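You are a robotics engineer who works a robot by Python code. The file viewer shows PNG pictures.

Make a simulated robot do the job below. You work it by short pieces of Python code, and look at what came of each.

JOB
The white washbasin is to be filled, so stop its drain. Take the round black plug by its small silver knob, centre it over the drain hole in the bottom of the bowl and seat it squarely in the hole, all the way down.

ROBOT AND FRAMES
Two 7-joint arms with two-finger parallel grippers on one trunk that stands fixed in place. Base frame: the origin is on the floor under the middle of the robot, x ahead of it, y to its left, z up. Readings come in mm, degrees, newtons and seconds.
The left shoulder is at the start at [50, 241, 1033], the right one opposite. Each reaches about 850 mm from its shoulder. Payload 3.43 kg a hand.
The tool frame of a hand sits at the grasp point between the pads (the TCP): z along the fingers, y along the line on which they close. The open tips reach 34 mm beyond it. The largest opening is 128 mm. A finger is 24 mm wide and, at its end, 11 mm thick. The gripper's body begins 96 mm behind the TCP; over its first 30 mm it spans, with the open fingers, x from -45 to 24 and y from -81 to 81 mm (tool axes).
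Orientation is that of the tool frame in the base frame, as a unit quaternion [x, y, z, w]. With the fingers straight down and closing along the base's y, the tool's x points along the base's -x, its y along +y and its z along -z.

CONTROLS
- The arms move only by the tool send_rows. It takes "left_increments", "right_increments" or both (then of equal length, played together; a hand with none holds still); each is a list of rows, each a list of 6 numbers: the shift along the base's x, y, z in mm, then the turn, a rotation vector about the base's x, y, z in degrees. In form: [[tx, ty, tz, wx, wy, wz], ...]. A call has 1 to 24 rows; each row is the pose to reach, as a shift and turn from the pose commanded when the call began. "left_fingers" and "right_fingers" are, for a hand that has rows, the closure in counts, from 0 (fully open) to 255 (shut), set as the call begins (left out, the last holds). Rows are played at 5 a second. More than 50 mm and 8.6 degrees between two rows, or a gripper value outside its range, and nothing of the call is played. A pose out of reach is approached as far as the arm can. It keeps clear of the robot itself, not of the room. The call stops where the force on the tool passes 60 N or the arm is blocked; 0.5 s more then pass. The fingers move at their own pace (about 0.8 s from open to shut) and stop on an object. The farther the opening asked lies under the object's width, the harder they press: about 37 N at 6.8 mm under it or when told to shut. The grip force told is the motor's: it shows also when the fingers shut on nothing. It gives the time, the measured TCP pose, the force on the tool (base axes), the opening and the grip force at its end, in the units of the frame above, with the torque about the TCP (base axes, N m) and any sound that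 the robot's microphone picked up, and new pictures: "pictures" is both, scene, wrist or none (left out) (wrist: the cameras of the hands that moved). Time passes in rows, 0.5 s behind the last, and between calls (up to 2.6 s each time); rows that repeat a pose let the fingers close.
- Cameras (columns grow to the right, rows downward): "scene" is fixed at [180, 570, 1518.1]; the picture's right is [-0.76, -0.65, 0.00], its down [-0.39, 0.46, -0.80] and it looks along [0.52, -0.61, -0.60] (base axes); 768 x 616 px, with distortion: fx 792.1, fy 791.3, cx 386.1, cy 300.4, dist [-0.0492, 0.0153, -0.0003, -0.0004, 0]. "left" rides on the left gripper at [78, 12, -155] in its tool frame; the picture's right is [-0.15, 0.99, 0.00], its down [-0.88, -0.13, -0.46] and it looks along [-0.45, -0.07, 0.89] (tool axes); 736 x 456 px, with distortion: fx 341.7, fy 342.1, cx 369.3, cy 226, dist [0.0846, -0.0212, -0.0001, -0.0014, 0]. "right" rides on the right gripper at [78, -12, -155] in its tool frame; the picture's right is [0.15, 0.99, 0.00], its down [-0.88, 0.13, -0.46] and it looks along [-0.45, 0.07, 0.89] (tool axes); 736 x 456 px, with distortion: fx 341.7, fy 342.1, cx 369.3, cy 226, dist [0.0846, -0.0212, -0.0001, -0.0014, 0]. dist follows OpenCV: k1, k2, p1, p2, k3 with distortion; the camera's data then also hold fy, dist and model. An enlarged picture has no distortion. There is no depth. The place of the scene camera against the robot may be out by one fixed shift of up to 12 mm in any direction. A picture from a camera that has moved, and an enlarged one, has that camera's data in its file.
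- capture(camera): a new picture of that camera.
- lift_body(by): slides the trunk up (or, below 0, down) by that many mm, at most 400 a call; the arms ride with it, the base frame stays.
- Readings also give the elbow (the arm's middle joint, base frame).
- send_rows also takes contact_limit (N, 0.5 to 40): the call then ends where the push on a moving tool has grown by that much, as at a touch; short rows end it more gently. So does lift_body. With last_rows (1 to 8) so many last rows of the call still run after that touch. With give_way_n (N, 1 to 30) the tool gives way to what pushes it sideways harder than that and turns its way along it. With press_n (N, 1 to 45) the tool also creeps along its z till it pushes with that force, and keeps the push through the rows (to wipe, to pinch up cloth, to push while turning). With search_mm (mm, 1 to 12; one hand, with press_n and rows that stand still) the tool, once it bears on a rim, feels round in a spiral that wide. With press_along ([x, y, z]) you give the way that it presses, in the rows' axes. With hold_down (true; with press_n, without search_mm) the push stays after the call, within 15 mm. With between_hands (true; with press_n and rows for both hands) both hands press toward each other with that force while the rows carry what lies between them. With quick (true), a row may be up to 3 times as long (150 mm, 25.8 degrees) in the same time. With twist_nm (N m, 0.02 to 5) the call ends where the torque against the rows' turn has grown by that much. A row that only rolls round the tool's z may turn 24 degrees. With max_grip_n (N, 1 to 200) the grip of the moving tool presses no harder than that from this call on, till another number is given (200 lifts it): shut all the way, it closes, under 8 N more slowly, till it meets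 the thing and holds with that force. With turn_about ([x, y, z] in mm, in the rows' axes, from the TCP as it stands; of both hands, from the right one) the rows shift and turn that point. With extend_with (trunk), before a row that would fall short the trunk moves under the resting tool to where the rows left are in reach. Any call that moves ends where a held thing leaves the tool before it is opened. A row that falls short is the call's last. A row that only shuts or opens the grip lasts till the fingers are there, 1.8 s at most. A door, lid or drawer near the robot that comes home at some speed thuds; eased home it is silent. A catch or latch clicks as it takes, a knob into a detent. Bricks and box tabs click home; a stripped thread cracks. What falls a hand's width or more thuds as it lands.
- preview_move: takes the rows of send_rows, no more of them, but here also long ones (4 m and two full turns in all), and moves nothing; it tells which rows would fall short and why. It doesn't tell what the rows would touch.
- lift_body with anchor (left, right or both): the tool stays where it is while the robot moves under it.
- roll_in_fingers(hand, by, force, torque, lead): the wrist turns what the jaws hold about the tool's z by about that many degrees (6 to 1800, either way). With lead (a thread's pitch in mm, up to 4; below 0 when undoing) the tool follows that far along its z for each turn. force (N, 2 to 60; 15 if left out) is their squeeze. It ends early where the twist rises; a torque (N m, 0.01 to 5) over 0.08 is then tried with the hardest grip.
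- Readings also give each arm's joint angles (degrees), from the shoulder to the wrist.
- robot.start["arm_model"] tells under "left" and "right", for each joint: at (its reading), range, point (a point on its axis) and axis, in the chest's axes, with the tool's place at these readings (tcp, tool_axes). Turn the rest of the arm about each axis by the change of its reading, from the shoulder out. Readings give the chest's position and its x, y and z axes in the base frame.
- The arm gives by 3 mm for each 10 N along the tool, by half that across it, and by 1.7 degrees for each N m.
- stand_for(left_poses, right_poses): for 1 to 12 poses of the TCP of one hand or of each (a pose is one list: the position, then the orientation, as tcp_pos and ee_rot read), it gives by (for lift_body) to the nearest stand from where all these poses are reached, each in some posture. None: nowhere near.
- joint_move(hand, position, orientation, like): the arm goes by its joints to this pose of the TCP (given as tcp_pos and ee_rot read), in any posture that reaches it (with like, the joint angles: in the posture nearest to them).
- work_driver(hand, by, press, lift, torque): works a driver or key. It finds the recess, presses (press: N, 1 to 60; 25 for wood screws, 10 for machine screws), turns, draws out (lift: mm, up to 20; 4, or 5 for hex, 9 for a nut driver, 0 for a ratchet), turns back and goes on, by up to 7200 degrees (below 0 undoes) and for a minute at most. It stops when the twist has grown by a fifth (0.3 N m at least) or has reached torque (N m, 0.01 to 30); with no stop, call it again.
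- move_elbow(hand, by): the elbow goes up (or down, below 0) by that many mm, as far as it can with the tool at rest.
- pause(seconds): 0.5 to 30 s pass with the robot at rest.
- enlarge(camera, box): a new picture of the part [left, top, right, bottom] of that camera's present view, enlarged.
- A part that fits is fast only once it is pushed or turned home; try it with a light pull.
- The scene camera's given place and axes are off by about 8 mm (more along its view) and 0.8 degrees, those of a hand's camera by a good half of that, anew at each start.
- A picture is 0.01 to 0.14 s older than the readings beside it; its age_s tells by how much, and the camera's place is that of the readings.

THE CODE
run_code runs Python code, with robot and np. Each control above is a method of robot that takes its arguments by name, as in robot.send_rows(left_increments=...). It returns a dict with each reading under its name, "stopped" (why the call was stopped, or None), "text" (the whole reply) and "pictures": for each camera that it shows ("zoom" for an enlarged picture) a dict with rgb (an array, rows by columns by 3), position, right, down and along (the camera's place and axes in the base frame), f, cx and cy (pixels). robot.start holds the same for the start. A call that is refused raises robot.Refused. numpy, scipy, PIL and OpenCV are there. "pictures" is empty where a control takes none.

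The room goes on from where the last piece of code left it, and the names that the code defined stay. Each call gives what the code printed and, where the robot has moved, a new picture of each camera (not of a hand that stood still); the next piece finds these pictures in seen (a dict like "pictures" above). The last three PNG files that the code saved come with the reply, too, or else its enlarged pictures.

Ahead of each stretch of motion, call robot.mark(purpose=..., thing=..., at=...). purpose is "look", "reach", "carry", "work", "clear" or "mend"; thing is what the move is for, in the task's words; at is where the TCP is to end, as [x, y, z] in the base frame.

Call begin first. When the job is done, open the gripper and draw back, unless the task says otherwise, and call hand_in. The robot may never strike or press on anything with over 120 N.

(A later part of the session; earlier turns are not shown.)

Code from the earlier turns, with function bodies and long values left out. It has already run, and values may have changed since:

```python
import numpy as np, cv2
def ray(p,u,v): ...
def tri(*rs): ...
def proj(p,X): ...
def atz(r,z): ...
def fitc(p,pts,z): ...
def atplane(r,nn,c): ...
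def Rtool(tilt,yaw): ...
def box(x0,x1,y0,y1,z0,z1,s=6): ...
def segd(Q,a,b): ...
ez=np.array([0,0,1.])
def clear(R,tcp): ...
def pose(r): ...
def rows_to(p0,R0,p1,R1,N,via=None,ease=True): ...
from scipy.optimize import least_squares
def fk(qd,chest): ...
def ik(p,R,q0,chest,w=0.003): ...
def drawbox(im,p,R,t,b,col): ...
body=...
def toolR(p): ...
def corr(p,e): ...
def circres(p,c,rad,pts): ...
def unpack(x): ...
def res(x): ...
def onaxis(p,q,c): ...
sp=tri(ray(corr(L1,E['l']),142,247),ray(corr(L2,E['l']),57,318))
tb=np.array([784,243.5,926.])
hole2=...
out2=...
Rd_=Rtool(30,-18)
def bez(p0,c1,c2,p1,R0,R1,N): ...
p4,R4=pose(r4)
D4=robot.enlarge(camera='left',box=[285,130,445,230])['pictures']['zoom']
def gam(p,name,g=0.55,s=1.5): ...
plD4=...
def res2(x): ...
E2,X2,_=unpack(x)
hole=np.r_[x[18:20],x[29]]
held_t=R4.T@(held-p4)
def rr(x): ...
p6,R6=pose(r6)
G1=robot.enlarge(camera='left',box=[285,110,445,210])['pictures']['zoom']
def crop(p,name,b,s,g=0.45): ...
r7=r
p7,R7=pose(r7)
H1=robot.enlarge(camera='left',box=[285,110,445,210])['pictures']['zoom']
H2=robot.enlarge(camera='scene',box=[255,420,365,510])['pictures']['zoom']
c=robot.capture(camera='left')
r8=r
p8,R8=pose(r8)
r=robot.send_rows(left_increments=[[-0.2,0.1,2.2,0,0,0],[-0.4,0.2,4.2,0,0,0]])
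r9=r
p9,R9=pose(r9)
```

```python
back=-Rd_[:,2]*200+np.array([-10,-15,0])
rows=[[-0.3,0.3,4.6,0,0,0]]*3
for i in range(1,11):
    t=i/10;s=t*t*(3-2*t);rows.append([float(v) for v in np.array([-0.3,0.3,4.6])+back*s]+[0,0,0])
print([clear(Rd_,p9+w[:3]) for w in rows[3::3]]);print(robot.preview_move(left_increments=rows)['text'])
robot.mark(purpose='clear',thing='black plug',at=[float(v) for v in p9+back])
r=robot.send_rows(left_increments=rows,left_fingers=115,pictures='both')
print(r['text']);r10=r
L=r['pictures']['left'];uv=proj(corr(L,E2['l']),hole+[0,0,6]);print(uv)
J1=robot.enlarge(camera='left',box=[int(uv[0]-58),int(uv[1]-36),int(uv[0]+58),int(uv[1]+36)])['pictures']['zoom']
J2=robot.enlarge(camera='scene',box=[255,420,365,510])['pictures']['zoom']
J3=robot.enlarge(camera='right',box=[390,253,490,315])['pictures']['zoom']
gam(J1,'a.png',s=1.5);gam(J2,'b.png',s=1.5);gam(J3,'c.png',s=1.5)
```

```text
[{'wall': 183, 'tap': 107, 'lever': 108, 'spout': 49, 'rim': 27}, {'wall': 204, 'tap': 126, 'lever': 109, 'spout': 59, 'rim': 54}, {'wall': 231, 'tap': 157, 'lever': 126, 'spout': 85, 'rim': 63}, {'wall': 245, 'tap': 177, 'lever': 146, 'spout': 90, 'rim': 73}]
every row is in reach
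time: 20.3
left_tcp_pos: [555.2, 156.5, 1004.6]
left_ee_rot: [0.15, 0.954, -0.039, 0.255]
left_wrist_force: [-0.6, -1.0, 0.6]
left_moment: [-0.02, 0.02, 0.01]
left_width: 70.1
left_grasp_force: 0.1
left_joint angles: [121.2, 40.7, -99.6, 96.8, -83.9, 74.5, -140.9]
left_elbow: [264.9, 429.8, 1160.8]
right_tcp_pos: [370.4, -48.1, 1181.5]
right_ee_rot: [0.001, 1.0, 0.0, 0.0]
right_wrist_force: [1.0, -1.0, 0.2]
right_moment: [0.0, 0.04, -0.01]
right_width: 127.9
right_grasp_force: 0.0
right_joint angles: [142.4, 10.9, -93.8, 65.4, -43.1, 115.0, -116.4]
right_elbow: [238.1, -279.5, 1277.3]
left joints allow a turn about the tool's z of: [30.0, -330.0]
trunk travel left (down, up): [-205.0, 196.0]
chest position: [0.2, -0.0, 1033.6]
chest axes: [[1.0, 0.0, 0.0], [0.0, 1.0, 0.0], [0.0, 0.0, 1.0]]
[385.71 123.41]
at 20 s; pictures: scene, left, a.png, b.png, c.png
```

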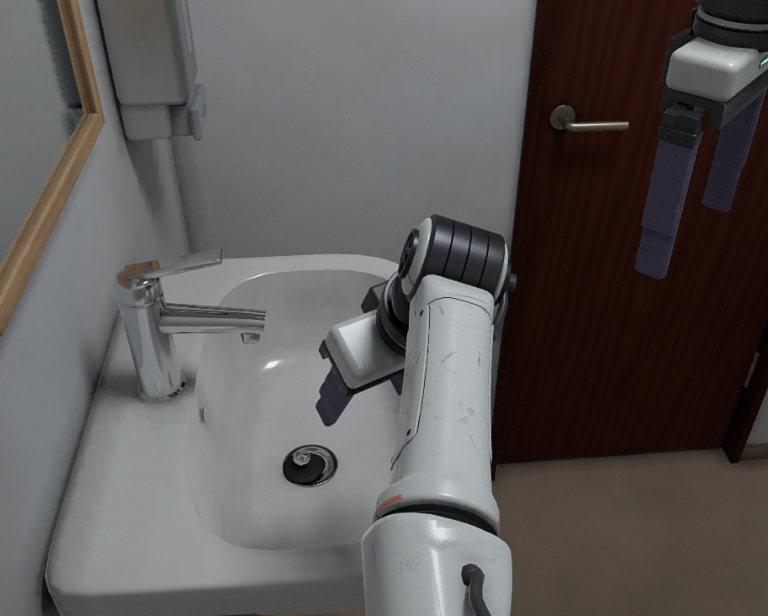

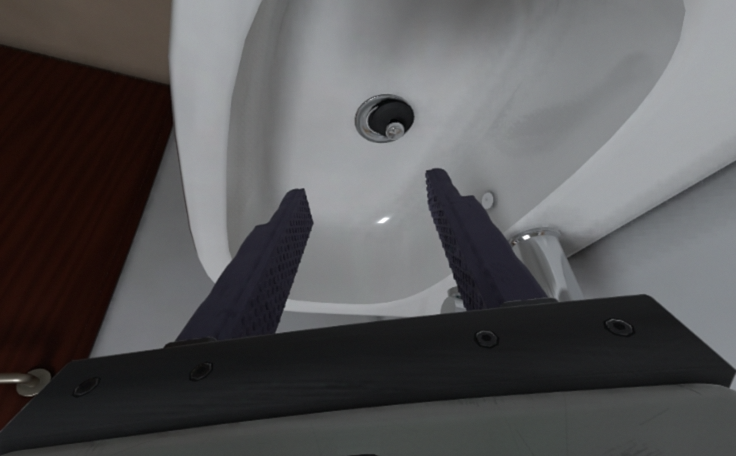

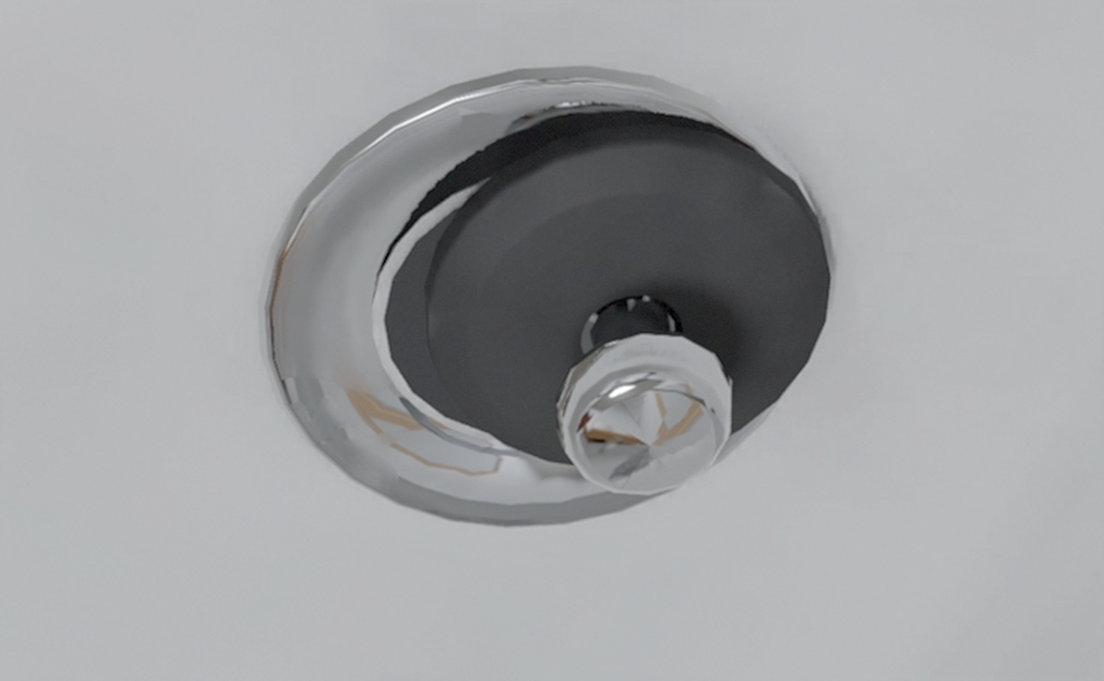

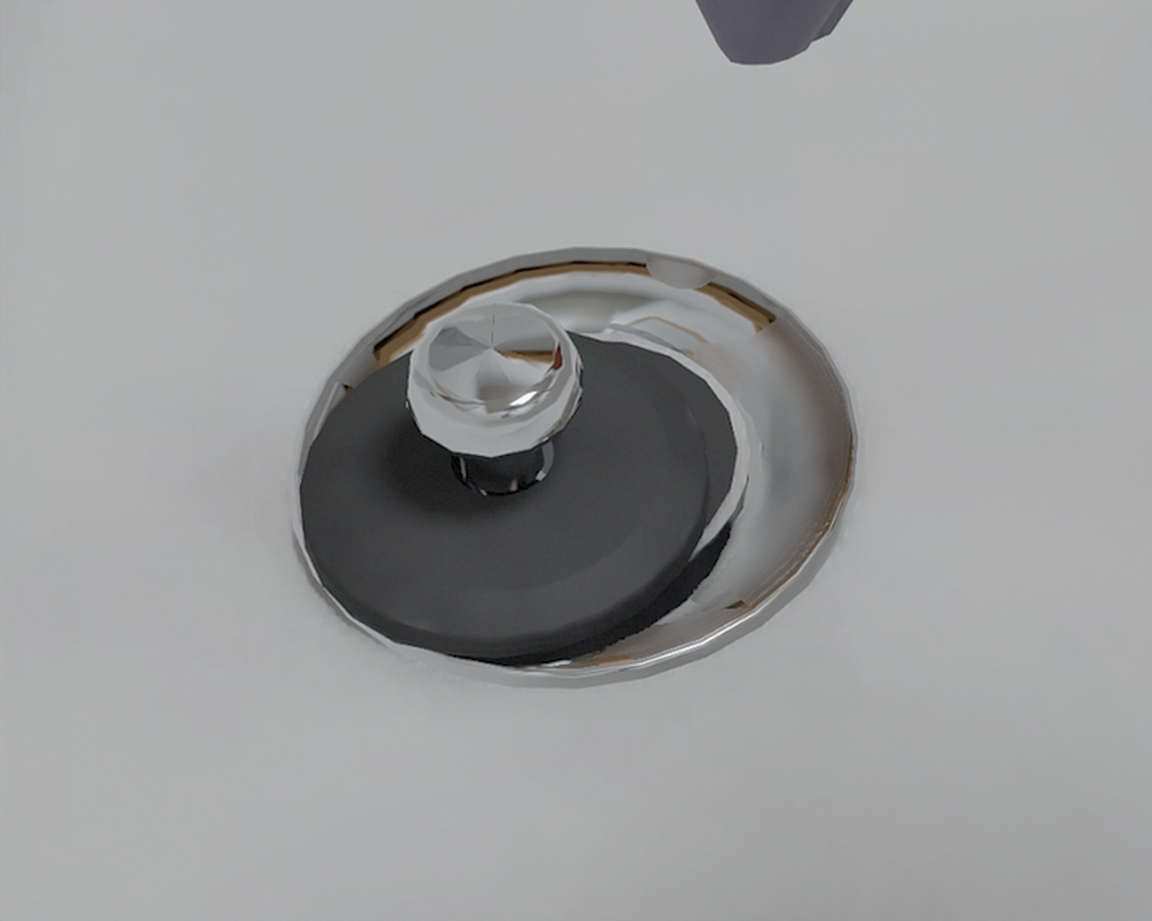

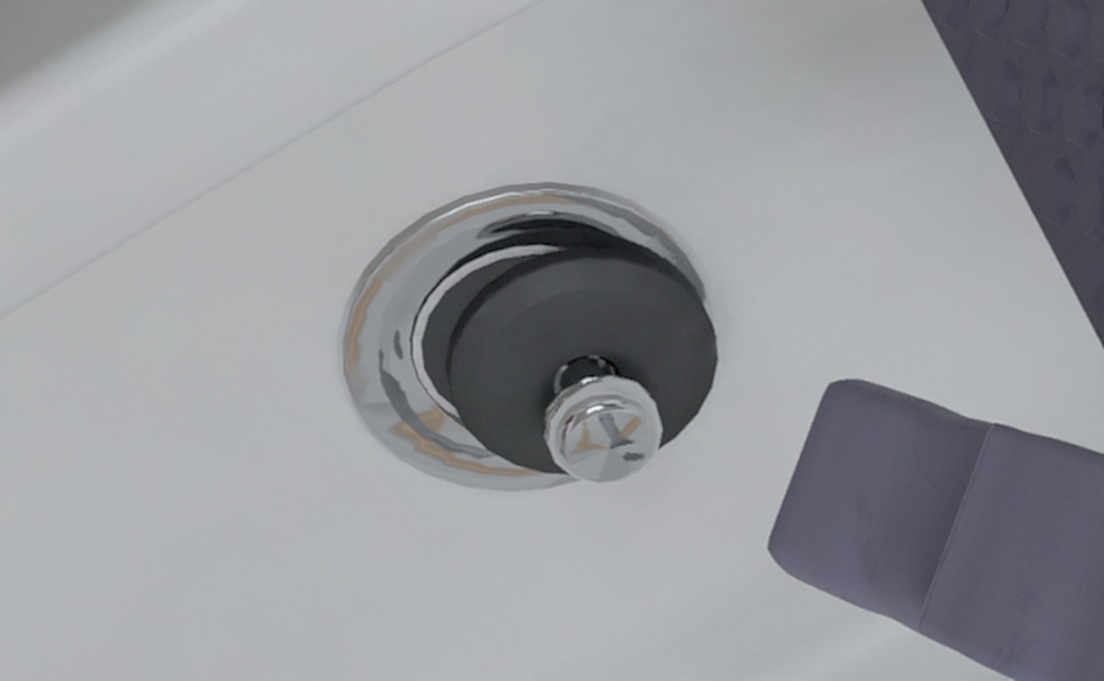

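```python
sc=lambda L:[((a+.5)/1.5-.5,(b+.5)/1.5-.5) for a,b in L]
oJ1=sc([(272,335),(279,275),(305,215),(355,158),(430,108),(520,82),(600,81),(680,100),(300,425),(350,475),(430,515),(520,526),(600,517)])
hJ1=sc([(386,320),(394,275),(420,235),(462,205),(392,362),(415,398),(455,425)])
pJ1=sc([(427,310),(433,255),(462,205),(505,165),(560,135),(630,118),(700,122),(755,148),(800,190),(825,240),(829,290),(815,345),(780,395),(735,432),(560,463),(505,447),(462,412),(436,365)])
pJ2=sc([(299,490),(310,445),(345,395),(405,355),(580,337),(640,352),(685,392),(708,445),(709,500),(690,555),(645,605),(580,640),(500,657),(430,648),(365,625),(320,580),(303,535)])
pJ3=sc([(447,375),(455,330),(485,290),(530,263),(590,248),(645,255),(690,283),(714,325),(716,370),(700,410),(665,445),(555,472),(505,458),(462,420)])
oJ3=sc([(344,355),(355,300),(392,248),(450,208),(520,190),(590,193),(655,222),(697,272),(360,415),(400,460),(460,486),(520,490)])
hJ3=sc([(422,345),(432,310),(460,280),(500,260),(430,380),(450,405)])
cams=[corr(J1,E2['l']),corr(J2,E2['s']),corr(J3,E2['r'])]
ap=sc([(648,445),(492,349),(610,452)])
def circ3(p,c,nz,rad,pts):
    a=np.cross(nz,[1,0,0]);a/=np.linalg.norm(a);b=np.cross(nz,a);o=[]
    for q in pts:
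        Xp=atplane(ray(p,*q),nz,c@nz);v=Xp-c;v/=np.linalg.norm(v);Y=c+v*rad;t=np.cross(nz,v)
        aa=proj(p,Y);bb=proj(p,Y+.1*t)-aa;bb/=np.linalg.norm(bb);o.append((q[0]-aa[0])*bb[1]-(q[1]-aa[1])*bb[0])
    return np.array(o)
def fitplug(cams,O,H,PL,AP,x0):
    def f(x):
        c=x[:3];nz=np.array([x[3],x[4],1]);nz/=np.linalg.norm(nz);o=[]
        for i,p in enumerate(cams):
            p=corr(p,np.r_[x[9+2*i:11+2*i],0,0,0,0])
            o+=list(circres(p,np.r_[hole[:2],x[5]],x[6],O[i]))+list(circres(p,hole,18.9,H[i]))+list(circ3(p,c,nz,x[7],PL[i]))+list(2*(proj(p,c+nz*x[8])-AP[i]))
        o+=[(x[8]-24.2)/.3,(x[5]-791)/1]
        return np.array(o)
    s=least_squares(f,np.r_[x0,0,0,791,33,24.4,24.2,np.zeros(2*len(cams))])
    print('plug-hole',s.x[:3]-hole,'tilt deg',np.degrees(s.x[3:5]),s.x[5:],'rms',s.fun.std());return s.x
xf=fitplug(cams,[oJ1,out2,oJ3],[hJ1,hole2,hJ3],[pJ1,pJ2,pJ3],ap,hole+[3,10,1])
```

```text
plug-hole [1.73 9.86 2.28] tilt deg [-1.53  0.61] [790.83  32.83  24.36  25.14   1.38  -0.62   0.1    0.08   0.    -0.17] rms 1.6075419696040465
at 20 s; pictures: none, as the robot has not moved
```

```python
nz=np.array([xf[3],xf[4],1]);knob2=xf[:3]+nz*(xf[8]-5.5);print(knob2)
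p10,R10=pose(r10)
for tilt,yaw in ((22,-18),(24,-18),(24,-12),(26,-18)):
    R=Rtool(tilt,yaw);g=knob2-R@[2,0,28.3]
    print(tilt,yaw,clear(R,g),[round(segd(body@R.T+g+o,tb+ez*95,sp[0])-17) for o in ([0,0,0],[0,-10,0],[0,-10,8],-R[:,2]*40)])
```

```text
[675.51 148.58 811.9 ]
22 -18 {'wall': 165, 'tap': 86, 'lever': 76, 'spout': 26, 'rim': 49} [24, 21, 18, 24]
24 -18 {'wall': 167, 'tap': 89, 'lever': 85, 'spout': 33, 'rim': 43} [30, 27, 24, 30]
24 -12 {'wall': 173, 'tap': 95, 'lever': 89, 'spout': 33, 'rim': 41} [32, 30, 27, 32]
26 -18 {'wall': 169, 'tap': 93, 'lever': 93, 'spout': 39, 'rim': 38} [36, 34, 30, 36]
at 20 s; pictures: none, as the robot has not moved
```

```python
Rm=Rtool(24,-18);g2=knob2-Rm@[2,0,28.3]
robot.mark(purpose='mend',thing='silver knob of the black plug',at=[float(v) for v in g2])
tg=g2-Rm[:,2]*5
rows=rows_to(p10,Rd_,tg,Rm,13,via=g2-Rm[:,2]*90)
r=robot.send_rows(left_increments=rows,left_fingers=175,pictures='both')
print(r['text'],g2,tg);r11=r;p11,R11=pose(r11)
K1=robot.enlarge(camera='left',box=[285,125,445,225])['pictures']['zoom']
K2=robot.enlarge(camera='scene',box=[255,420,365,510])['pictures']['zoom']
K3=robot.enlarge(camera='right',box=[390,253,490,315])['pictures']['zoom']
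gam(K1,'a.png',s=1.5);gam(K2,'b.png',s=1.5);gam(K3,'c.png',s=1.5)
print(R11.T@(knob2-p11),1.5*proj(corr(K1,E2['l']),xf[:3]+nz*xf[8]))
```

```text
time: 23.1
left_tcp_pos: [667.6, 152.9, 843.7]
left_ee_rot: [0.155, 0.966, -0.032, 0.207]
left_wrist_force: [0.5, 0.1, 1.0]
left_moment: [0.01, -0.01, 0.01]
left_width: 40.1
left_grasp_force: 0.0
left_joint angles: [101.0, 25.9, -104.9, 67.6, -86.8, 62.4, -155.6]
left_elbow: [332.8, 352.7, 1083.0]
right_tcp_pos: [370.4, -48.0, 1181.5]
right_ee_rot: [0.001, 1.0, 0.0, 0.0]
right_wrist_force: [0.3, 0.3, -0.8]
right_moment: [-0.01, 0.0, 0.0]
right_width: 127.9
right_grasp_force: 0.0
right_joint angles: [142.4, 10.8, -93.8, 65.1, -43.1, 115.2, -116.4]
right_elbow: [238.1, -279.5, 1277.3]
left joints allow a turn about the tool's z of: [10.0, -330.0]
trunk travel left (down, up): [-205.0, 196.0]
chest position: [-0.5, 1.0, 1033.3]
chest axes: [[1.0, 0.0, 0.0], [0.0, 1.0, 0.0], [0.0, 0.0, 1.0]] [666.3  151.57 838.57] [664.37 152.2  843.13]
[ 4.93 -1.71 32.64] [540.53 499.26]
at 23 s; pictures: scene, left, a.png, b.png, c.png
```

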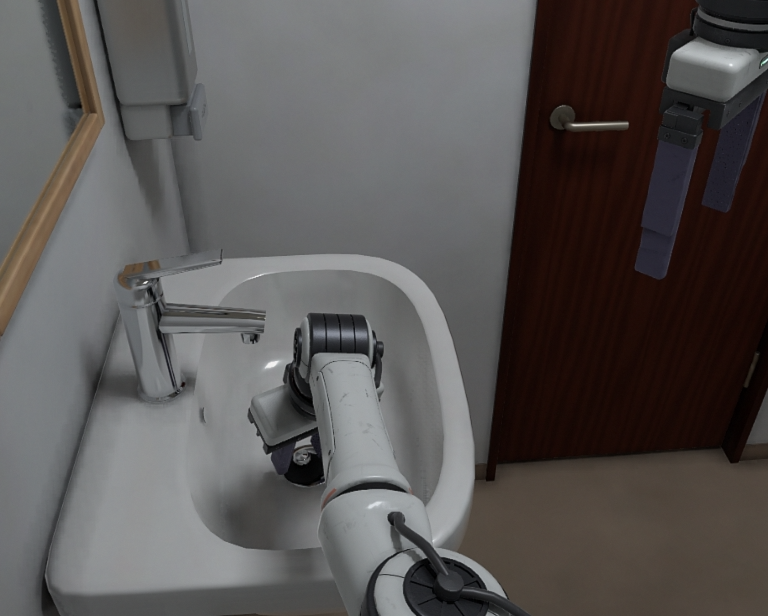

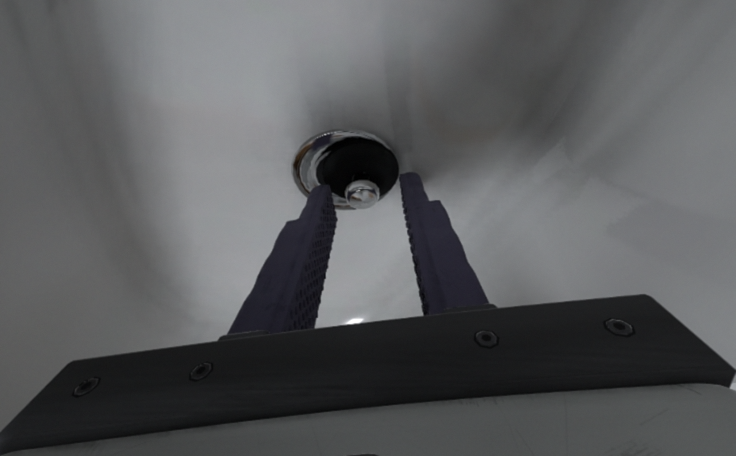

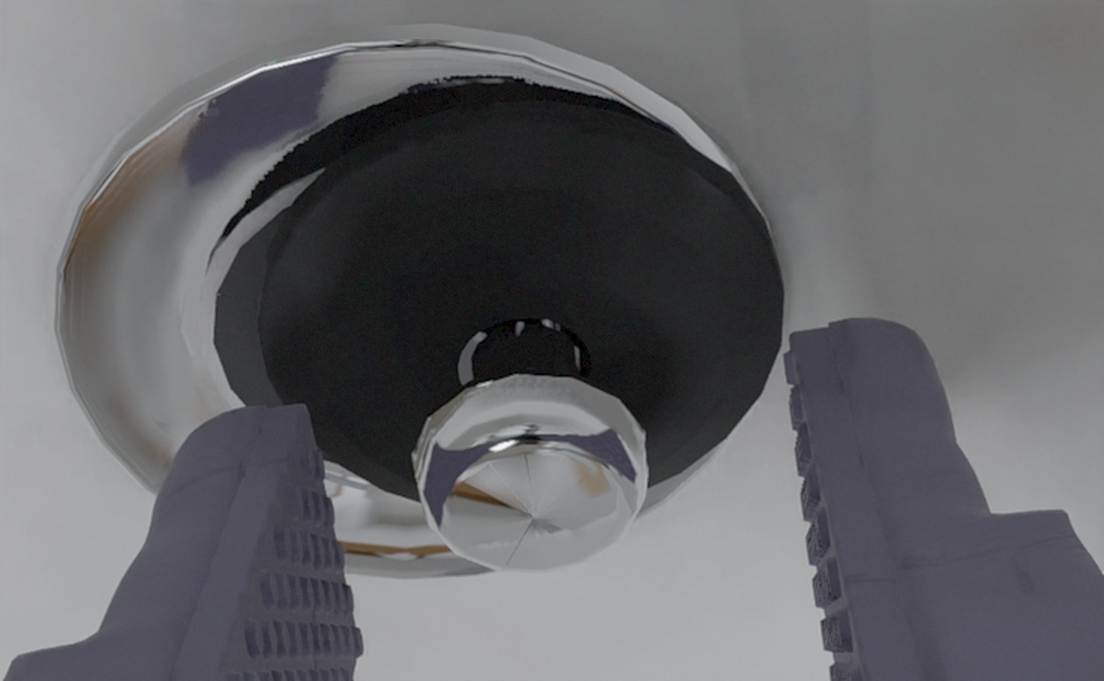

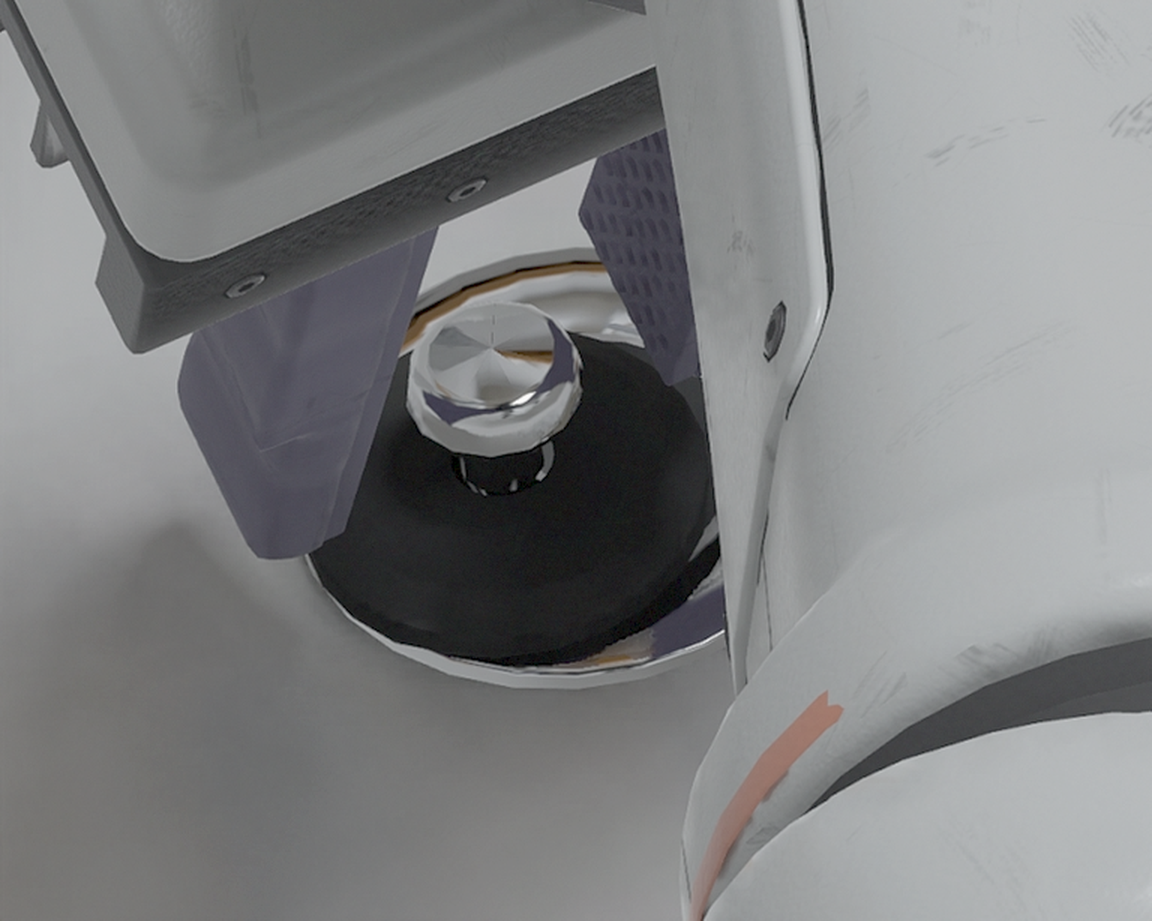

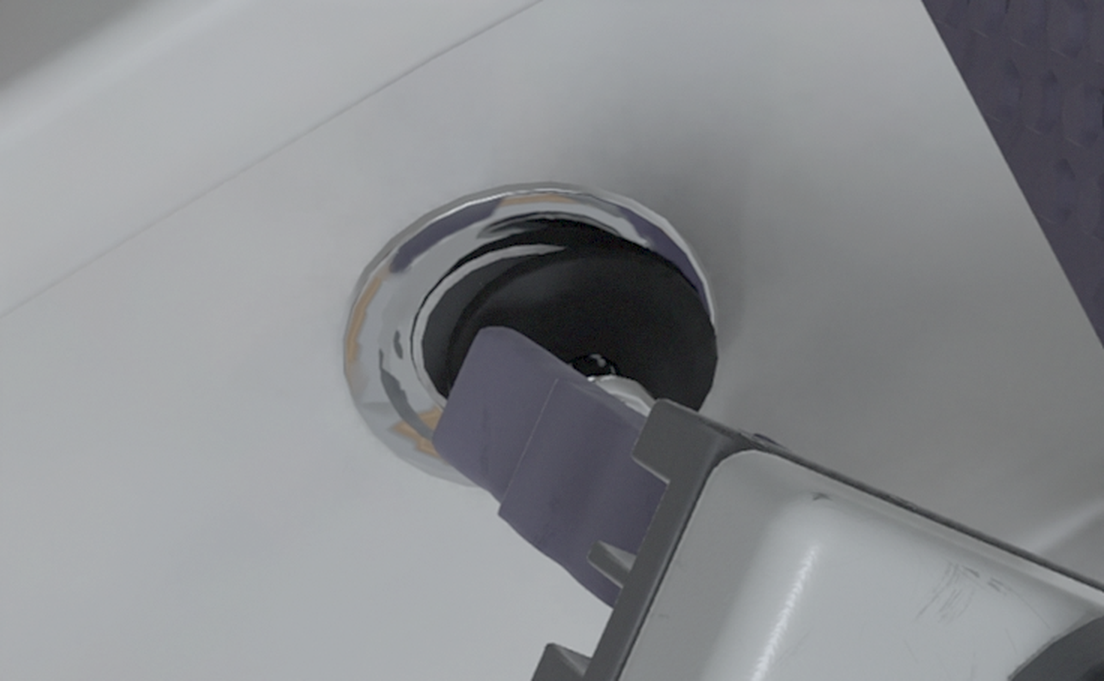

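```python
def shifted(p,pairs):
    def f(x):
        q=corr(p,np.r_[x,0,0,0,0]);return np.concatenate([proj(q,Y)-uv for Y,uv in pairs])
    s=least_squares(f,[0.,0.]);print('shift',s.x,s.fun);return corr(p,np.r_[s.x,0,0,0,0])
T=lambda v:p11+R11@np.array(v,float)
ks=shifted(corr(K2,E2['s']),list(zip([T([12,-20,34]),T([-12,-20,34])],sc([(668,386),(579,213)]))))
kr=shifted(corr(K3,E2['r']),list(zip([T([11,-29,33]),T([-11,-29,33])],sc([(484,326),(432,441)]))))
kl=corr(K1,E2['l'])
a=tri(ray(kl,*sc([(533,519)])[0]),ray(ks,*ap[1]),ray(kr,*ap[2]));print(a,R11.T@(a[0]-[0,0,5.5]-p11))
pK1=sc([(258,312),(266,255),(295,197),(345,148),(415,113),(500,97),(580,102),(660,124),(722,166),(765,222),(783,282),(779,345),(750,407),(700,460),(655,485),(415,500),(350,473),(270,375)])
oK1=sc([(62,335),(66,265),(82,208),(130,150),(200,100),(270,67),(350,47),(440,42),(530,53),(610,80),(690,130),(750,195),(80,405),(130,470),(380,573),(450,577)])
hK1=sc([(214,340),(218,290),(243,243),(285,208),(230,385)])
xf2=fitplug(cams+[kl],[oJ1,out2,oJ3,oK1],[hJ1,hole2,hJ3,hK1],[pJ1,pJ2,pJ3,pK1],ap+sc([(533,519)]),xf[:3])
# the first grip, for comparison: rim centre and apex in the tool frame at equal rim radius
for p_,pts,pp,RR in ((kl,pK1,p11,R11),(corr(D4,E2['l']),plD4,p4,R4)):
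    s=least_squares(lambda c:circres(p_,c,24.5,pts),pp+RR@held_t);print(s.x,s.x-pp,RR.T@(s.x-pp),'corner above rim',(pp+RR@[12,0,34]-s.x)[2])
```

```text
shift [-0.58 -1.58] [ 0.41  1.7  -0.41 -1.72]
shift [0.01 2.5 ] [ 0.04 -0.46 -0.04  0.46]
(array([676.77, 148.13, 818.92]), [1.0, 0.5, 1.0]) [ 3.09 -1.74 31.8 ]
plug-hole [1.71 9.71 2.19] tilt deg [-2.09  0.7 ] [790.83  32.81  24.28  25.48   1.28  -0.62   0.19   0.07  -0.05  -0.22   0.34  -1.55] rms 1.70259191318511
[676.41 147.47 793.56] [  8.81  -5.43 -50.14] [11.35 -2.53 49.86] corner above rim 14.208236628107443
[663.5  141.96 835.57] [ 11.6   -1.14 -42.53] [11.34  2.37 42.55] corner above rim 7.0771978037632834
at 23 s; pictures: none, as the robot has not moved
```

```python
dv=np.array([-0.6,-1.7,-4.6])
robot.mark(purpose='mend',thing='silver knob of the black plug',at=[float(v) for v in p11+dv])
r=robot.send_rows(left_increments=[list(dv*.6)+[0,0,0],list(dv)+[0,0,0]])
print(r['left_tcp_pos'],p11+dv,r['left_wrist_force'])
r=robot.send_rows(left_increments=[[0,0,0,0,0,0]]*2,left_fingers=255,pictures='both')
print(r['text']);r12=r;p12,R12=pose(r12)
def views():
    a=robot.enlarge(camera='left',box=[285,125,445,225])['pictures']['zoom']
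    b=robot.enlarge(camera='scene',box=[255,420,365,510])['pictures']['zoom']
    c=robot.enlarge(camera='right',box=[390,253,490,315])['pictures']['zoom']
    gam(a,'a.png',s=1.5);gam(b,'b.png',s=1.5);gam(c,'c.png',s=1.5);return a,b,c
V12=views()
```

```text
[667.2, 151.6, 838.9] [667.  151.2 839.1] [0.3, -0.3, -0.1]
time: 25.0
left_tcp_pos: [665.3, 151.8, 839.4]
left_ee_rot: [0.155, 0.965, -0.032, 0.207]
left_wrist_force: [1.0, 0.3, 3.1]
left_mean force: [-0.48, -0.14, 0.59]
left_moment: [0.02, -0.03, 0.0]
left_width: 19.7
left_grasp_force: 37.0
left_joint angles: [100.7, 25.9, -105.1, 68.1, -87.4, 61.9, -154.8]
left_elbow: [334.7, 361.5, 1081.1]
right_tcp_pos: [370.2, -48.1, 1181.5]
right_ee_rot: [0.001, 1.0, 0.0, 0.0]
right_wrist_force: [-0.1, -0.3, -0.6]
right_mean force: [-0.03, 0.01, 0.1]
right_moment: [-0.02, 0.0, 0.0]
right_width: 127.9
right_grasp_force: 0.0
right_joint angles: [142.4, 10.8, -93.8, 65.1, -43.1, 115.2, -116.4]
right_elbow: [238.1, -279.5, 1277.3]
left joints allow a turn about the tool's z of: [10.0, -330.0]
trunk travel left (down, up): [-205.0, 196.0]
chest position: [-0.6, 1.0, 1033.3]
chest axes: [[1.0, 0.0, 0.0002], [0.0, 1.0, 0.0001], [-0.0002, -0.0001, 1.0]]
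at 25 s; pictures: scene, left, a.png, b.png, c.png
```

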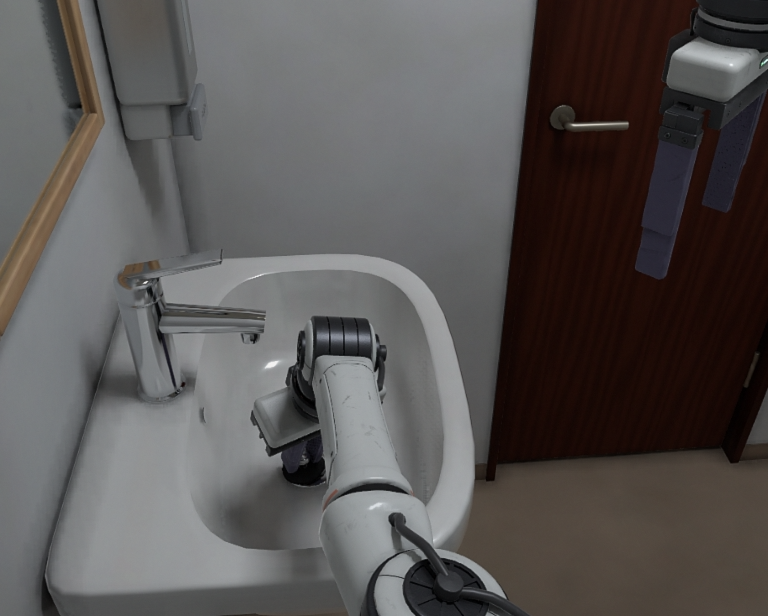

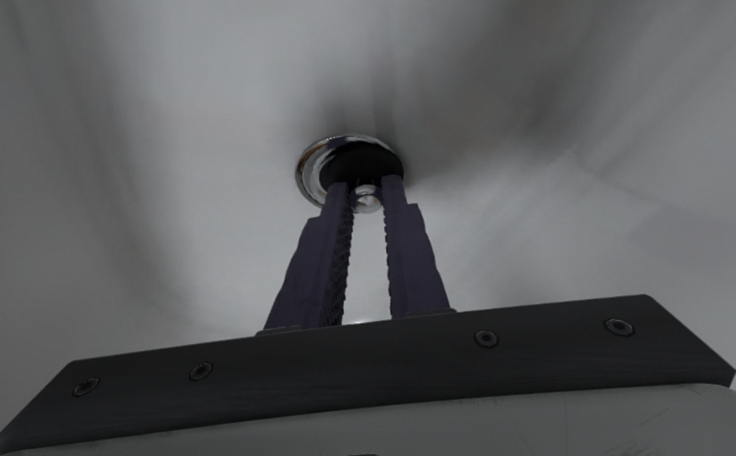

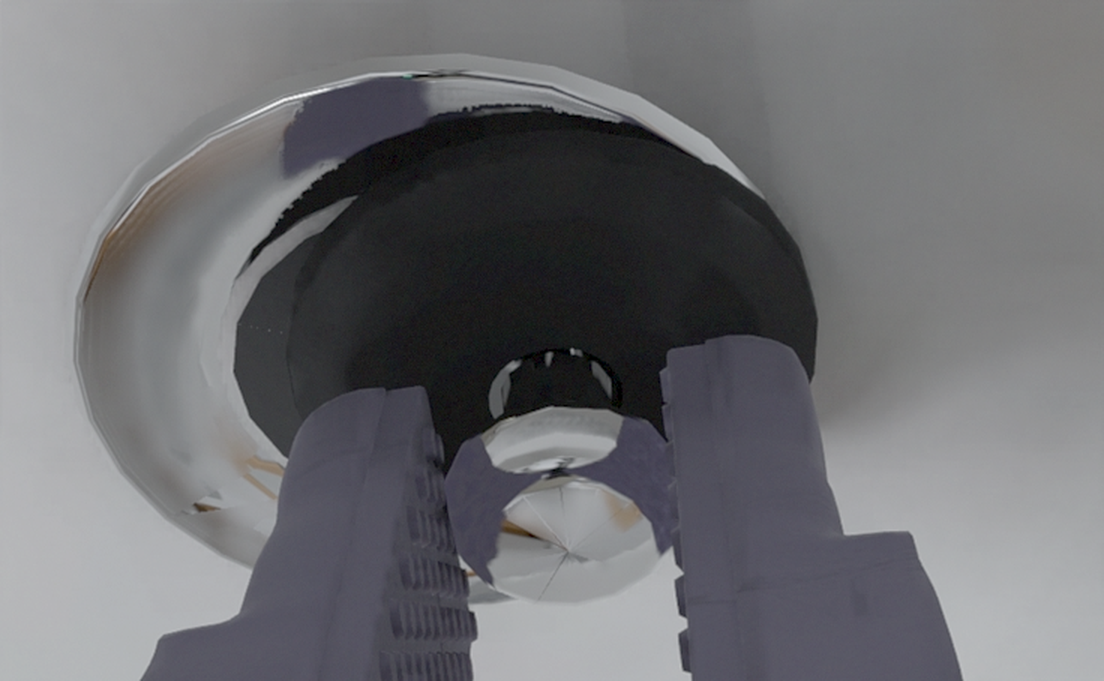

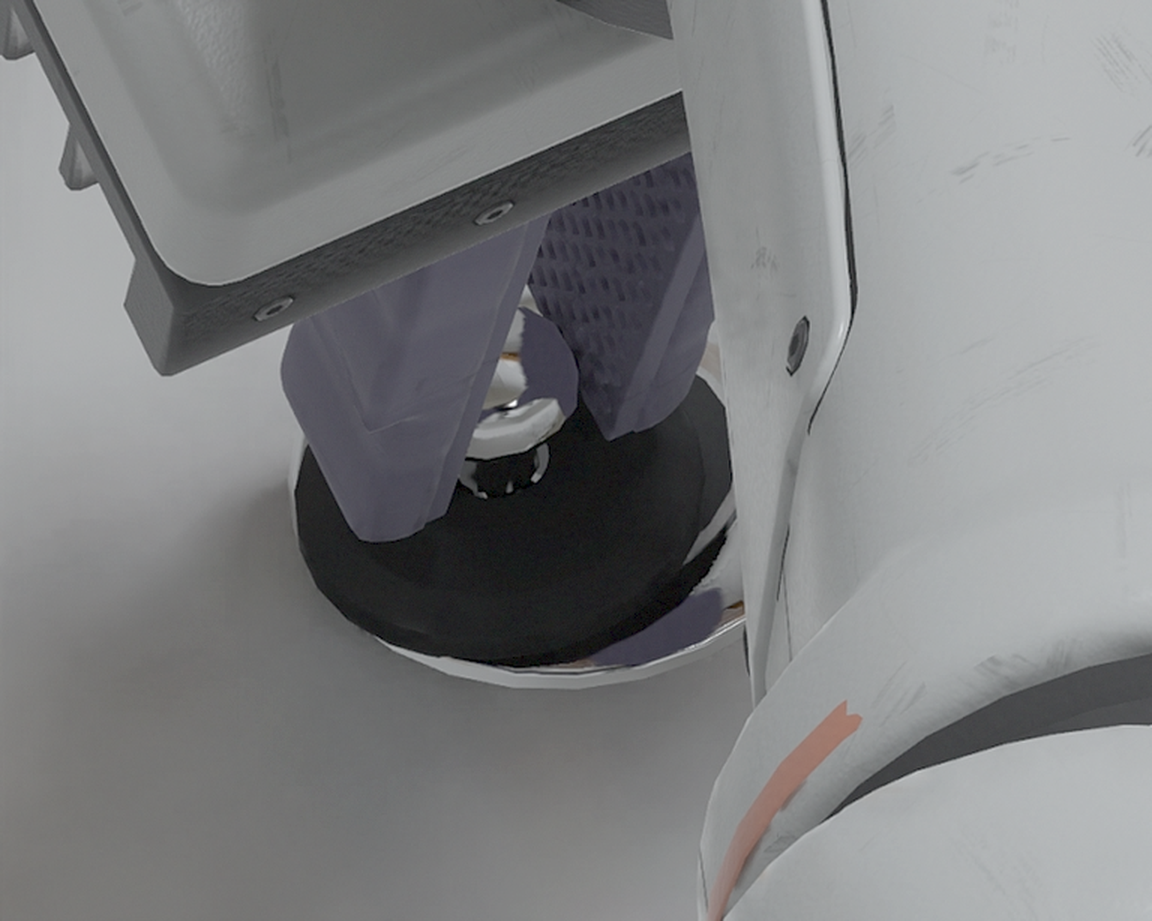

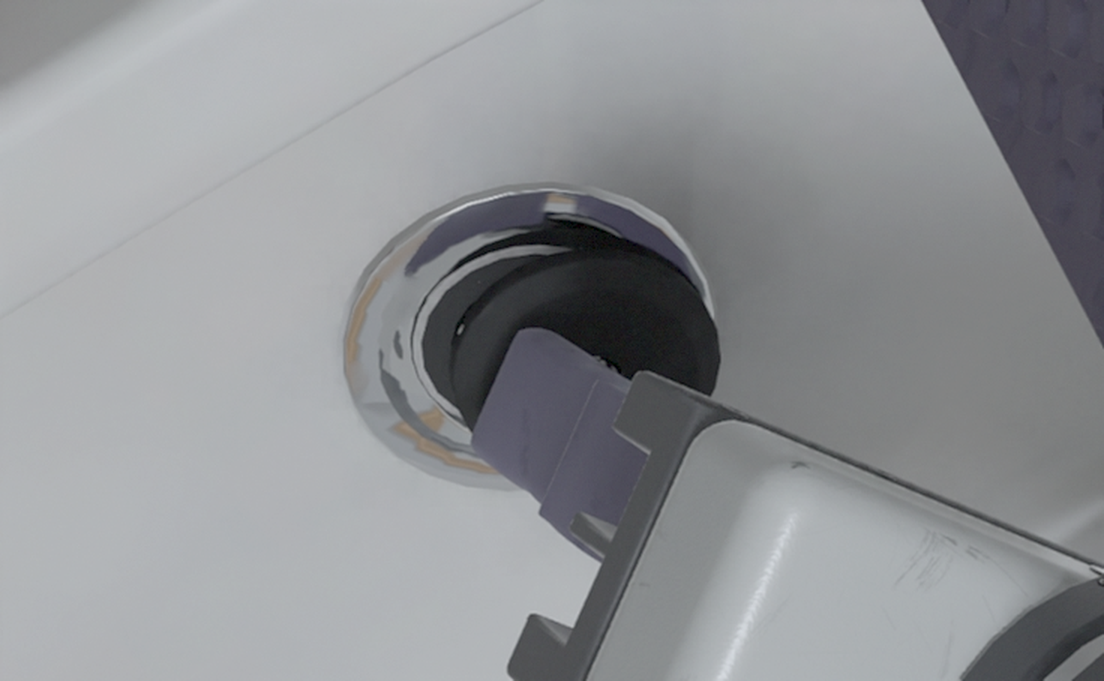

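```python
dv=np.array([-2.3,-10.4,4.0])
robot.mark(purpose='mend',thing='black plug, back over the drain hole',at=[float(v) for v in p12+dv])
rows=[[-0.2,-0.8,4,0,0,0],[-1,-4.5,6.5,0,0,0],[-2,-9,6.5,0,0,0],[-2.3,-10.4,4.5,0,0,0]]
r=robot.send_rows(left_increments=rows,pictures='both')
print(r['text']);r13=r;p13,R13=pose(r13);print(p13-p12)
V13=views()
```

```text
time: 26.4
left_tcp_pos: [663.3, 140.9, 843.7]
left_ee_rot: [0.155, 0.965, -0.032, 0.207]
left_wrist_force: [0.5, -0.4, 0.4]
left_moment: [-0.01, 0.0, 0.03]
left_width: 21.1
left_grasp_force: 0.1
left_joint angles: [101.1, 24.9, -104.9, 68.4, -87.4, 62.4, -153.6]
left_elbow: [336.6, 352.5, 1084.5]
right_tcp_pos: [370.3, -48.0, 1181.5]
right_ee_rot: [0.001, 1.0, 0.0, 0.0]
right_wrist_force: [-0.3, 0.2, 0.1]
right_moment: [0.01, -0.04, 0.0]
right_width: 127.9
right_grasp_force: 0.0
right_joint angles: [142.4, 10.8, -93.7, 65.1, -43.1, 115.2, -116.4]
right_elbow: [238.1, -279.5, 1277.3]
left joints allow a turn about the tool's z of: [10.0, -330.0]
trunk travel left (down, up): [-205.0, 196.0]
chest position: [-0.5, 1.0, 1033.3]
chest axes: [[1.0, 0.0, 0.0], [0.0, 1.0, 0.0], [0.0, 0.0, 1.0]]
[ -2.  -10.9   4.3]
at 27 s; pictures: scene, left, a.png, b.png, c.png
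```

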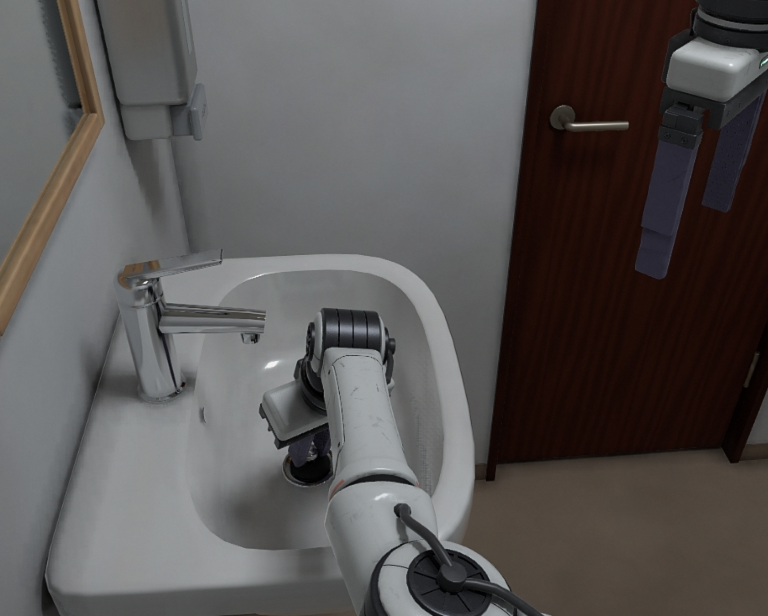

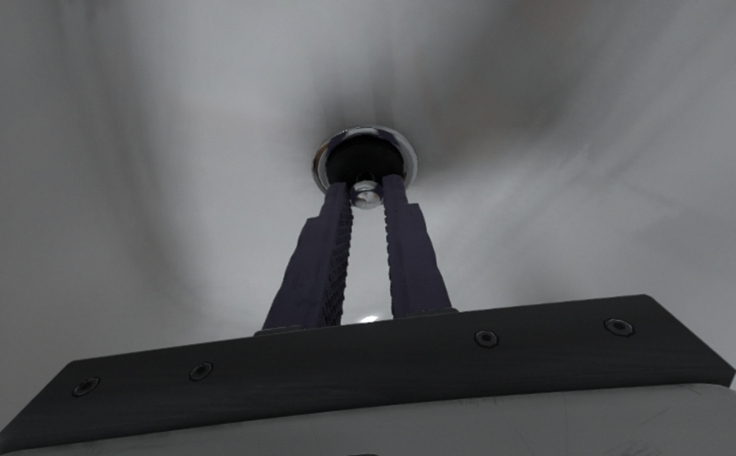

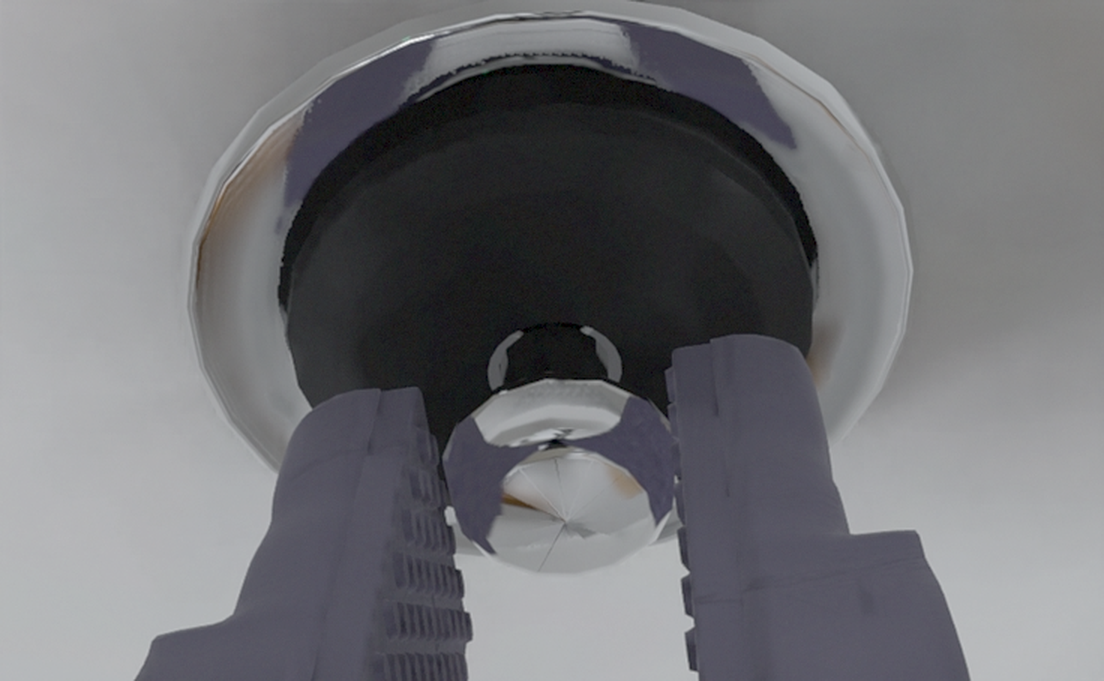

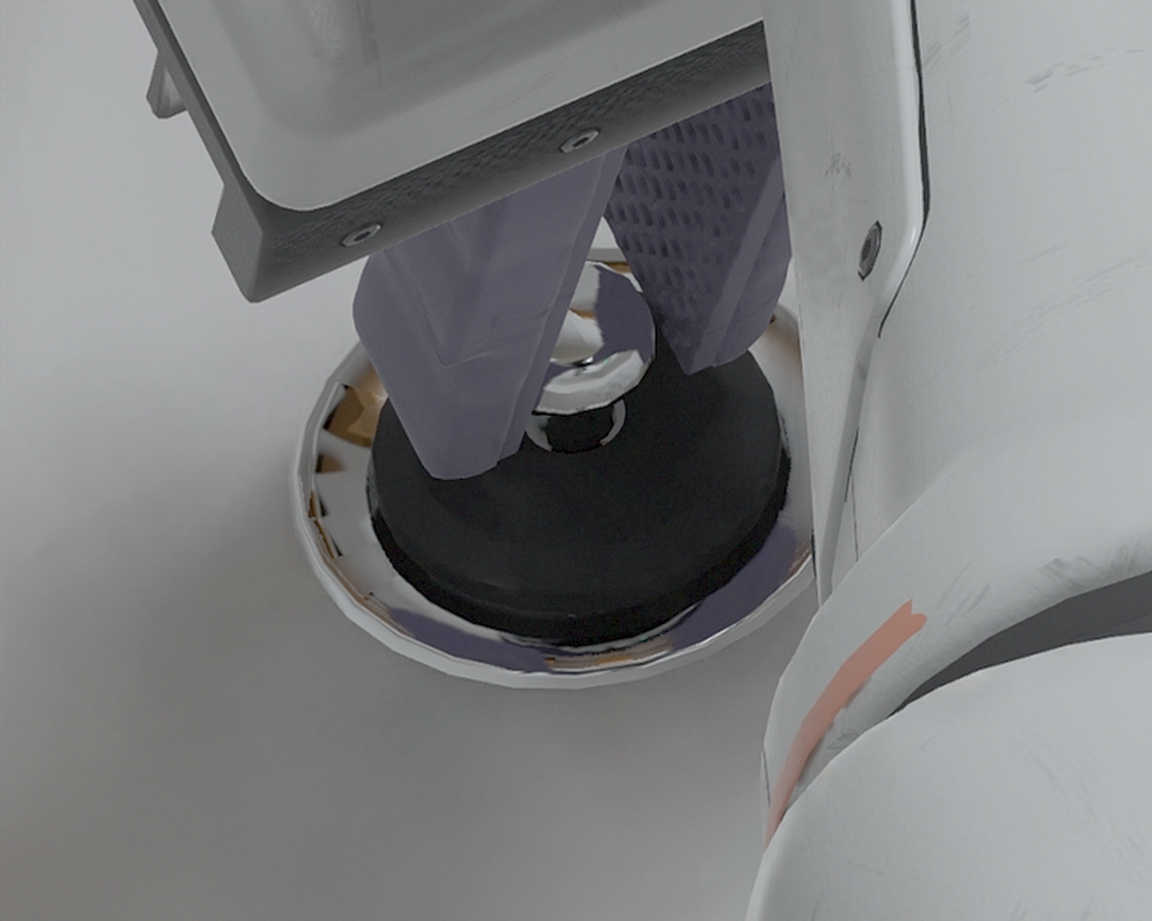

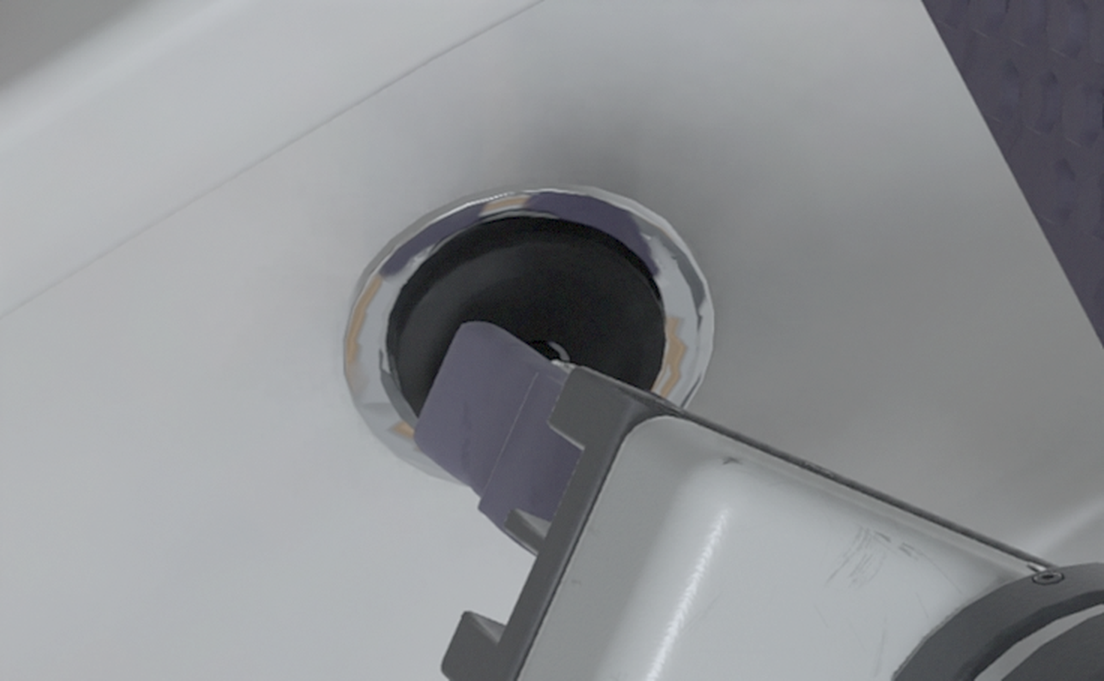

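```python
print(r13['stopped'])
c13=[corr(V13[0],E2['l']),corr(V13[1],E2['s']),corr(V13[2],E2['r'])]
crop(V13[0],'a.png',(110,0,630,400),2,g=.4);crop(V13[1],'b.png',(180,160,580,470),3,g=.4);crop(V13[2],'c.png',(215,110,495,330),4,g=.4)
```

```text
None
at 27 s; pictures: a.png, b.png, c.png
```

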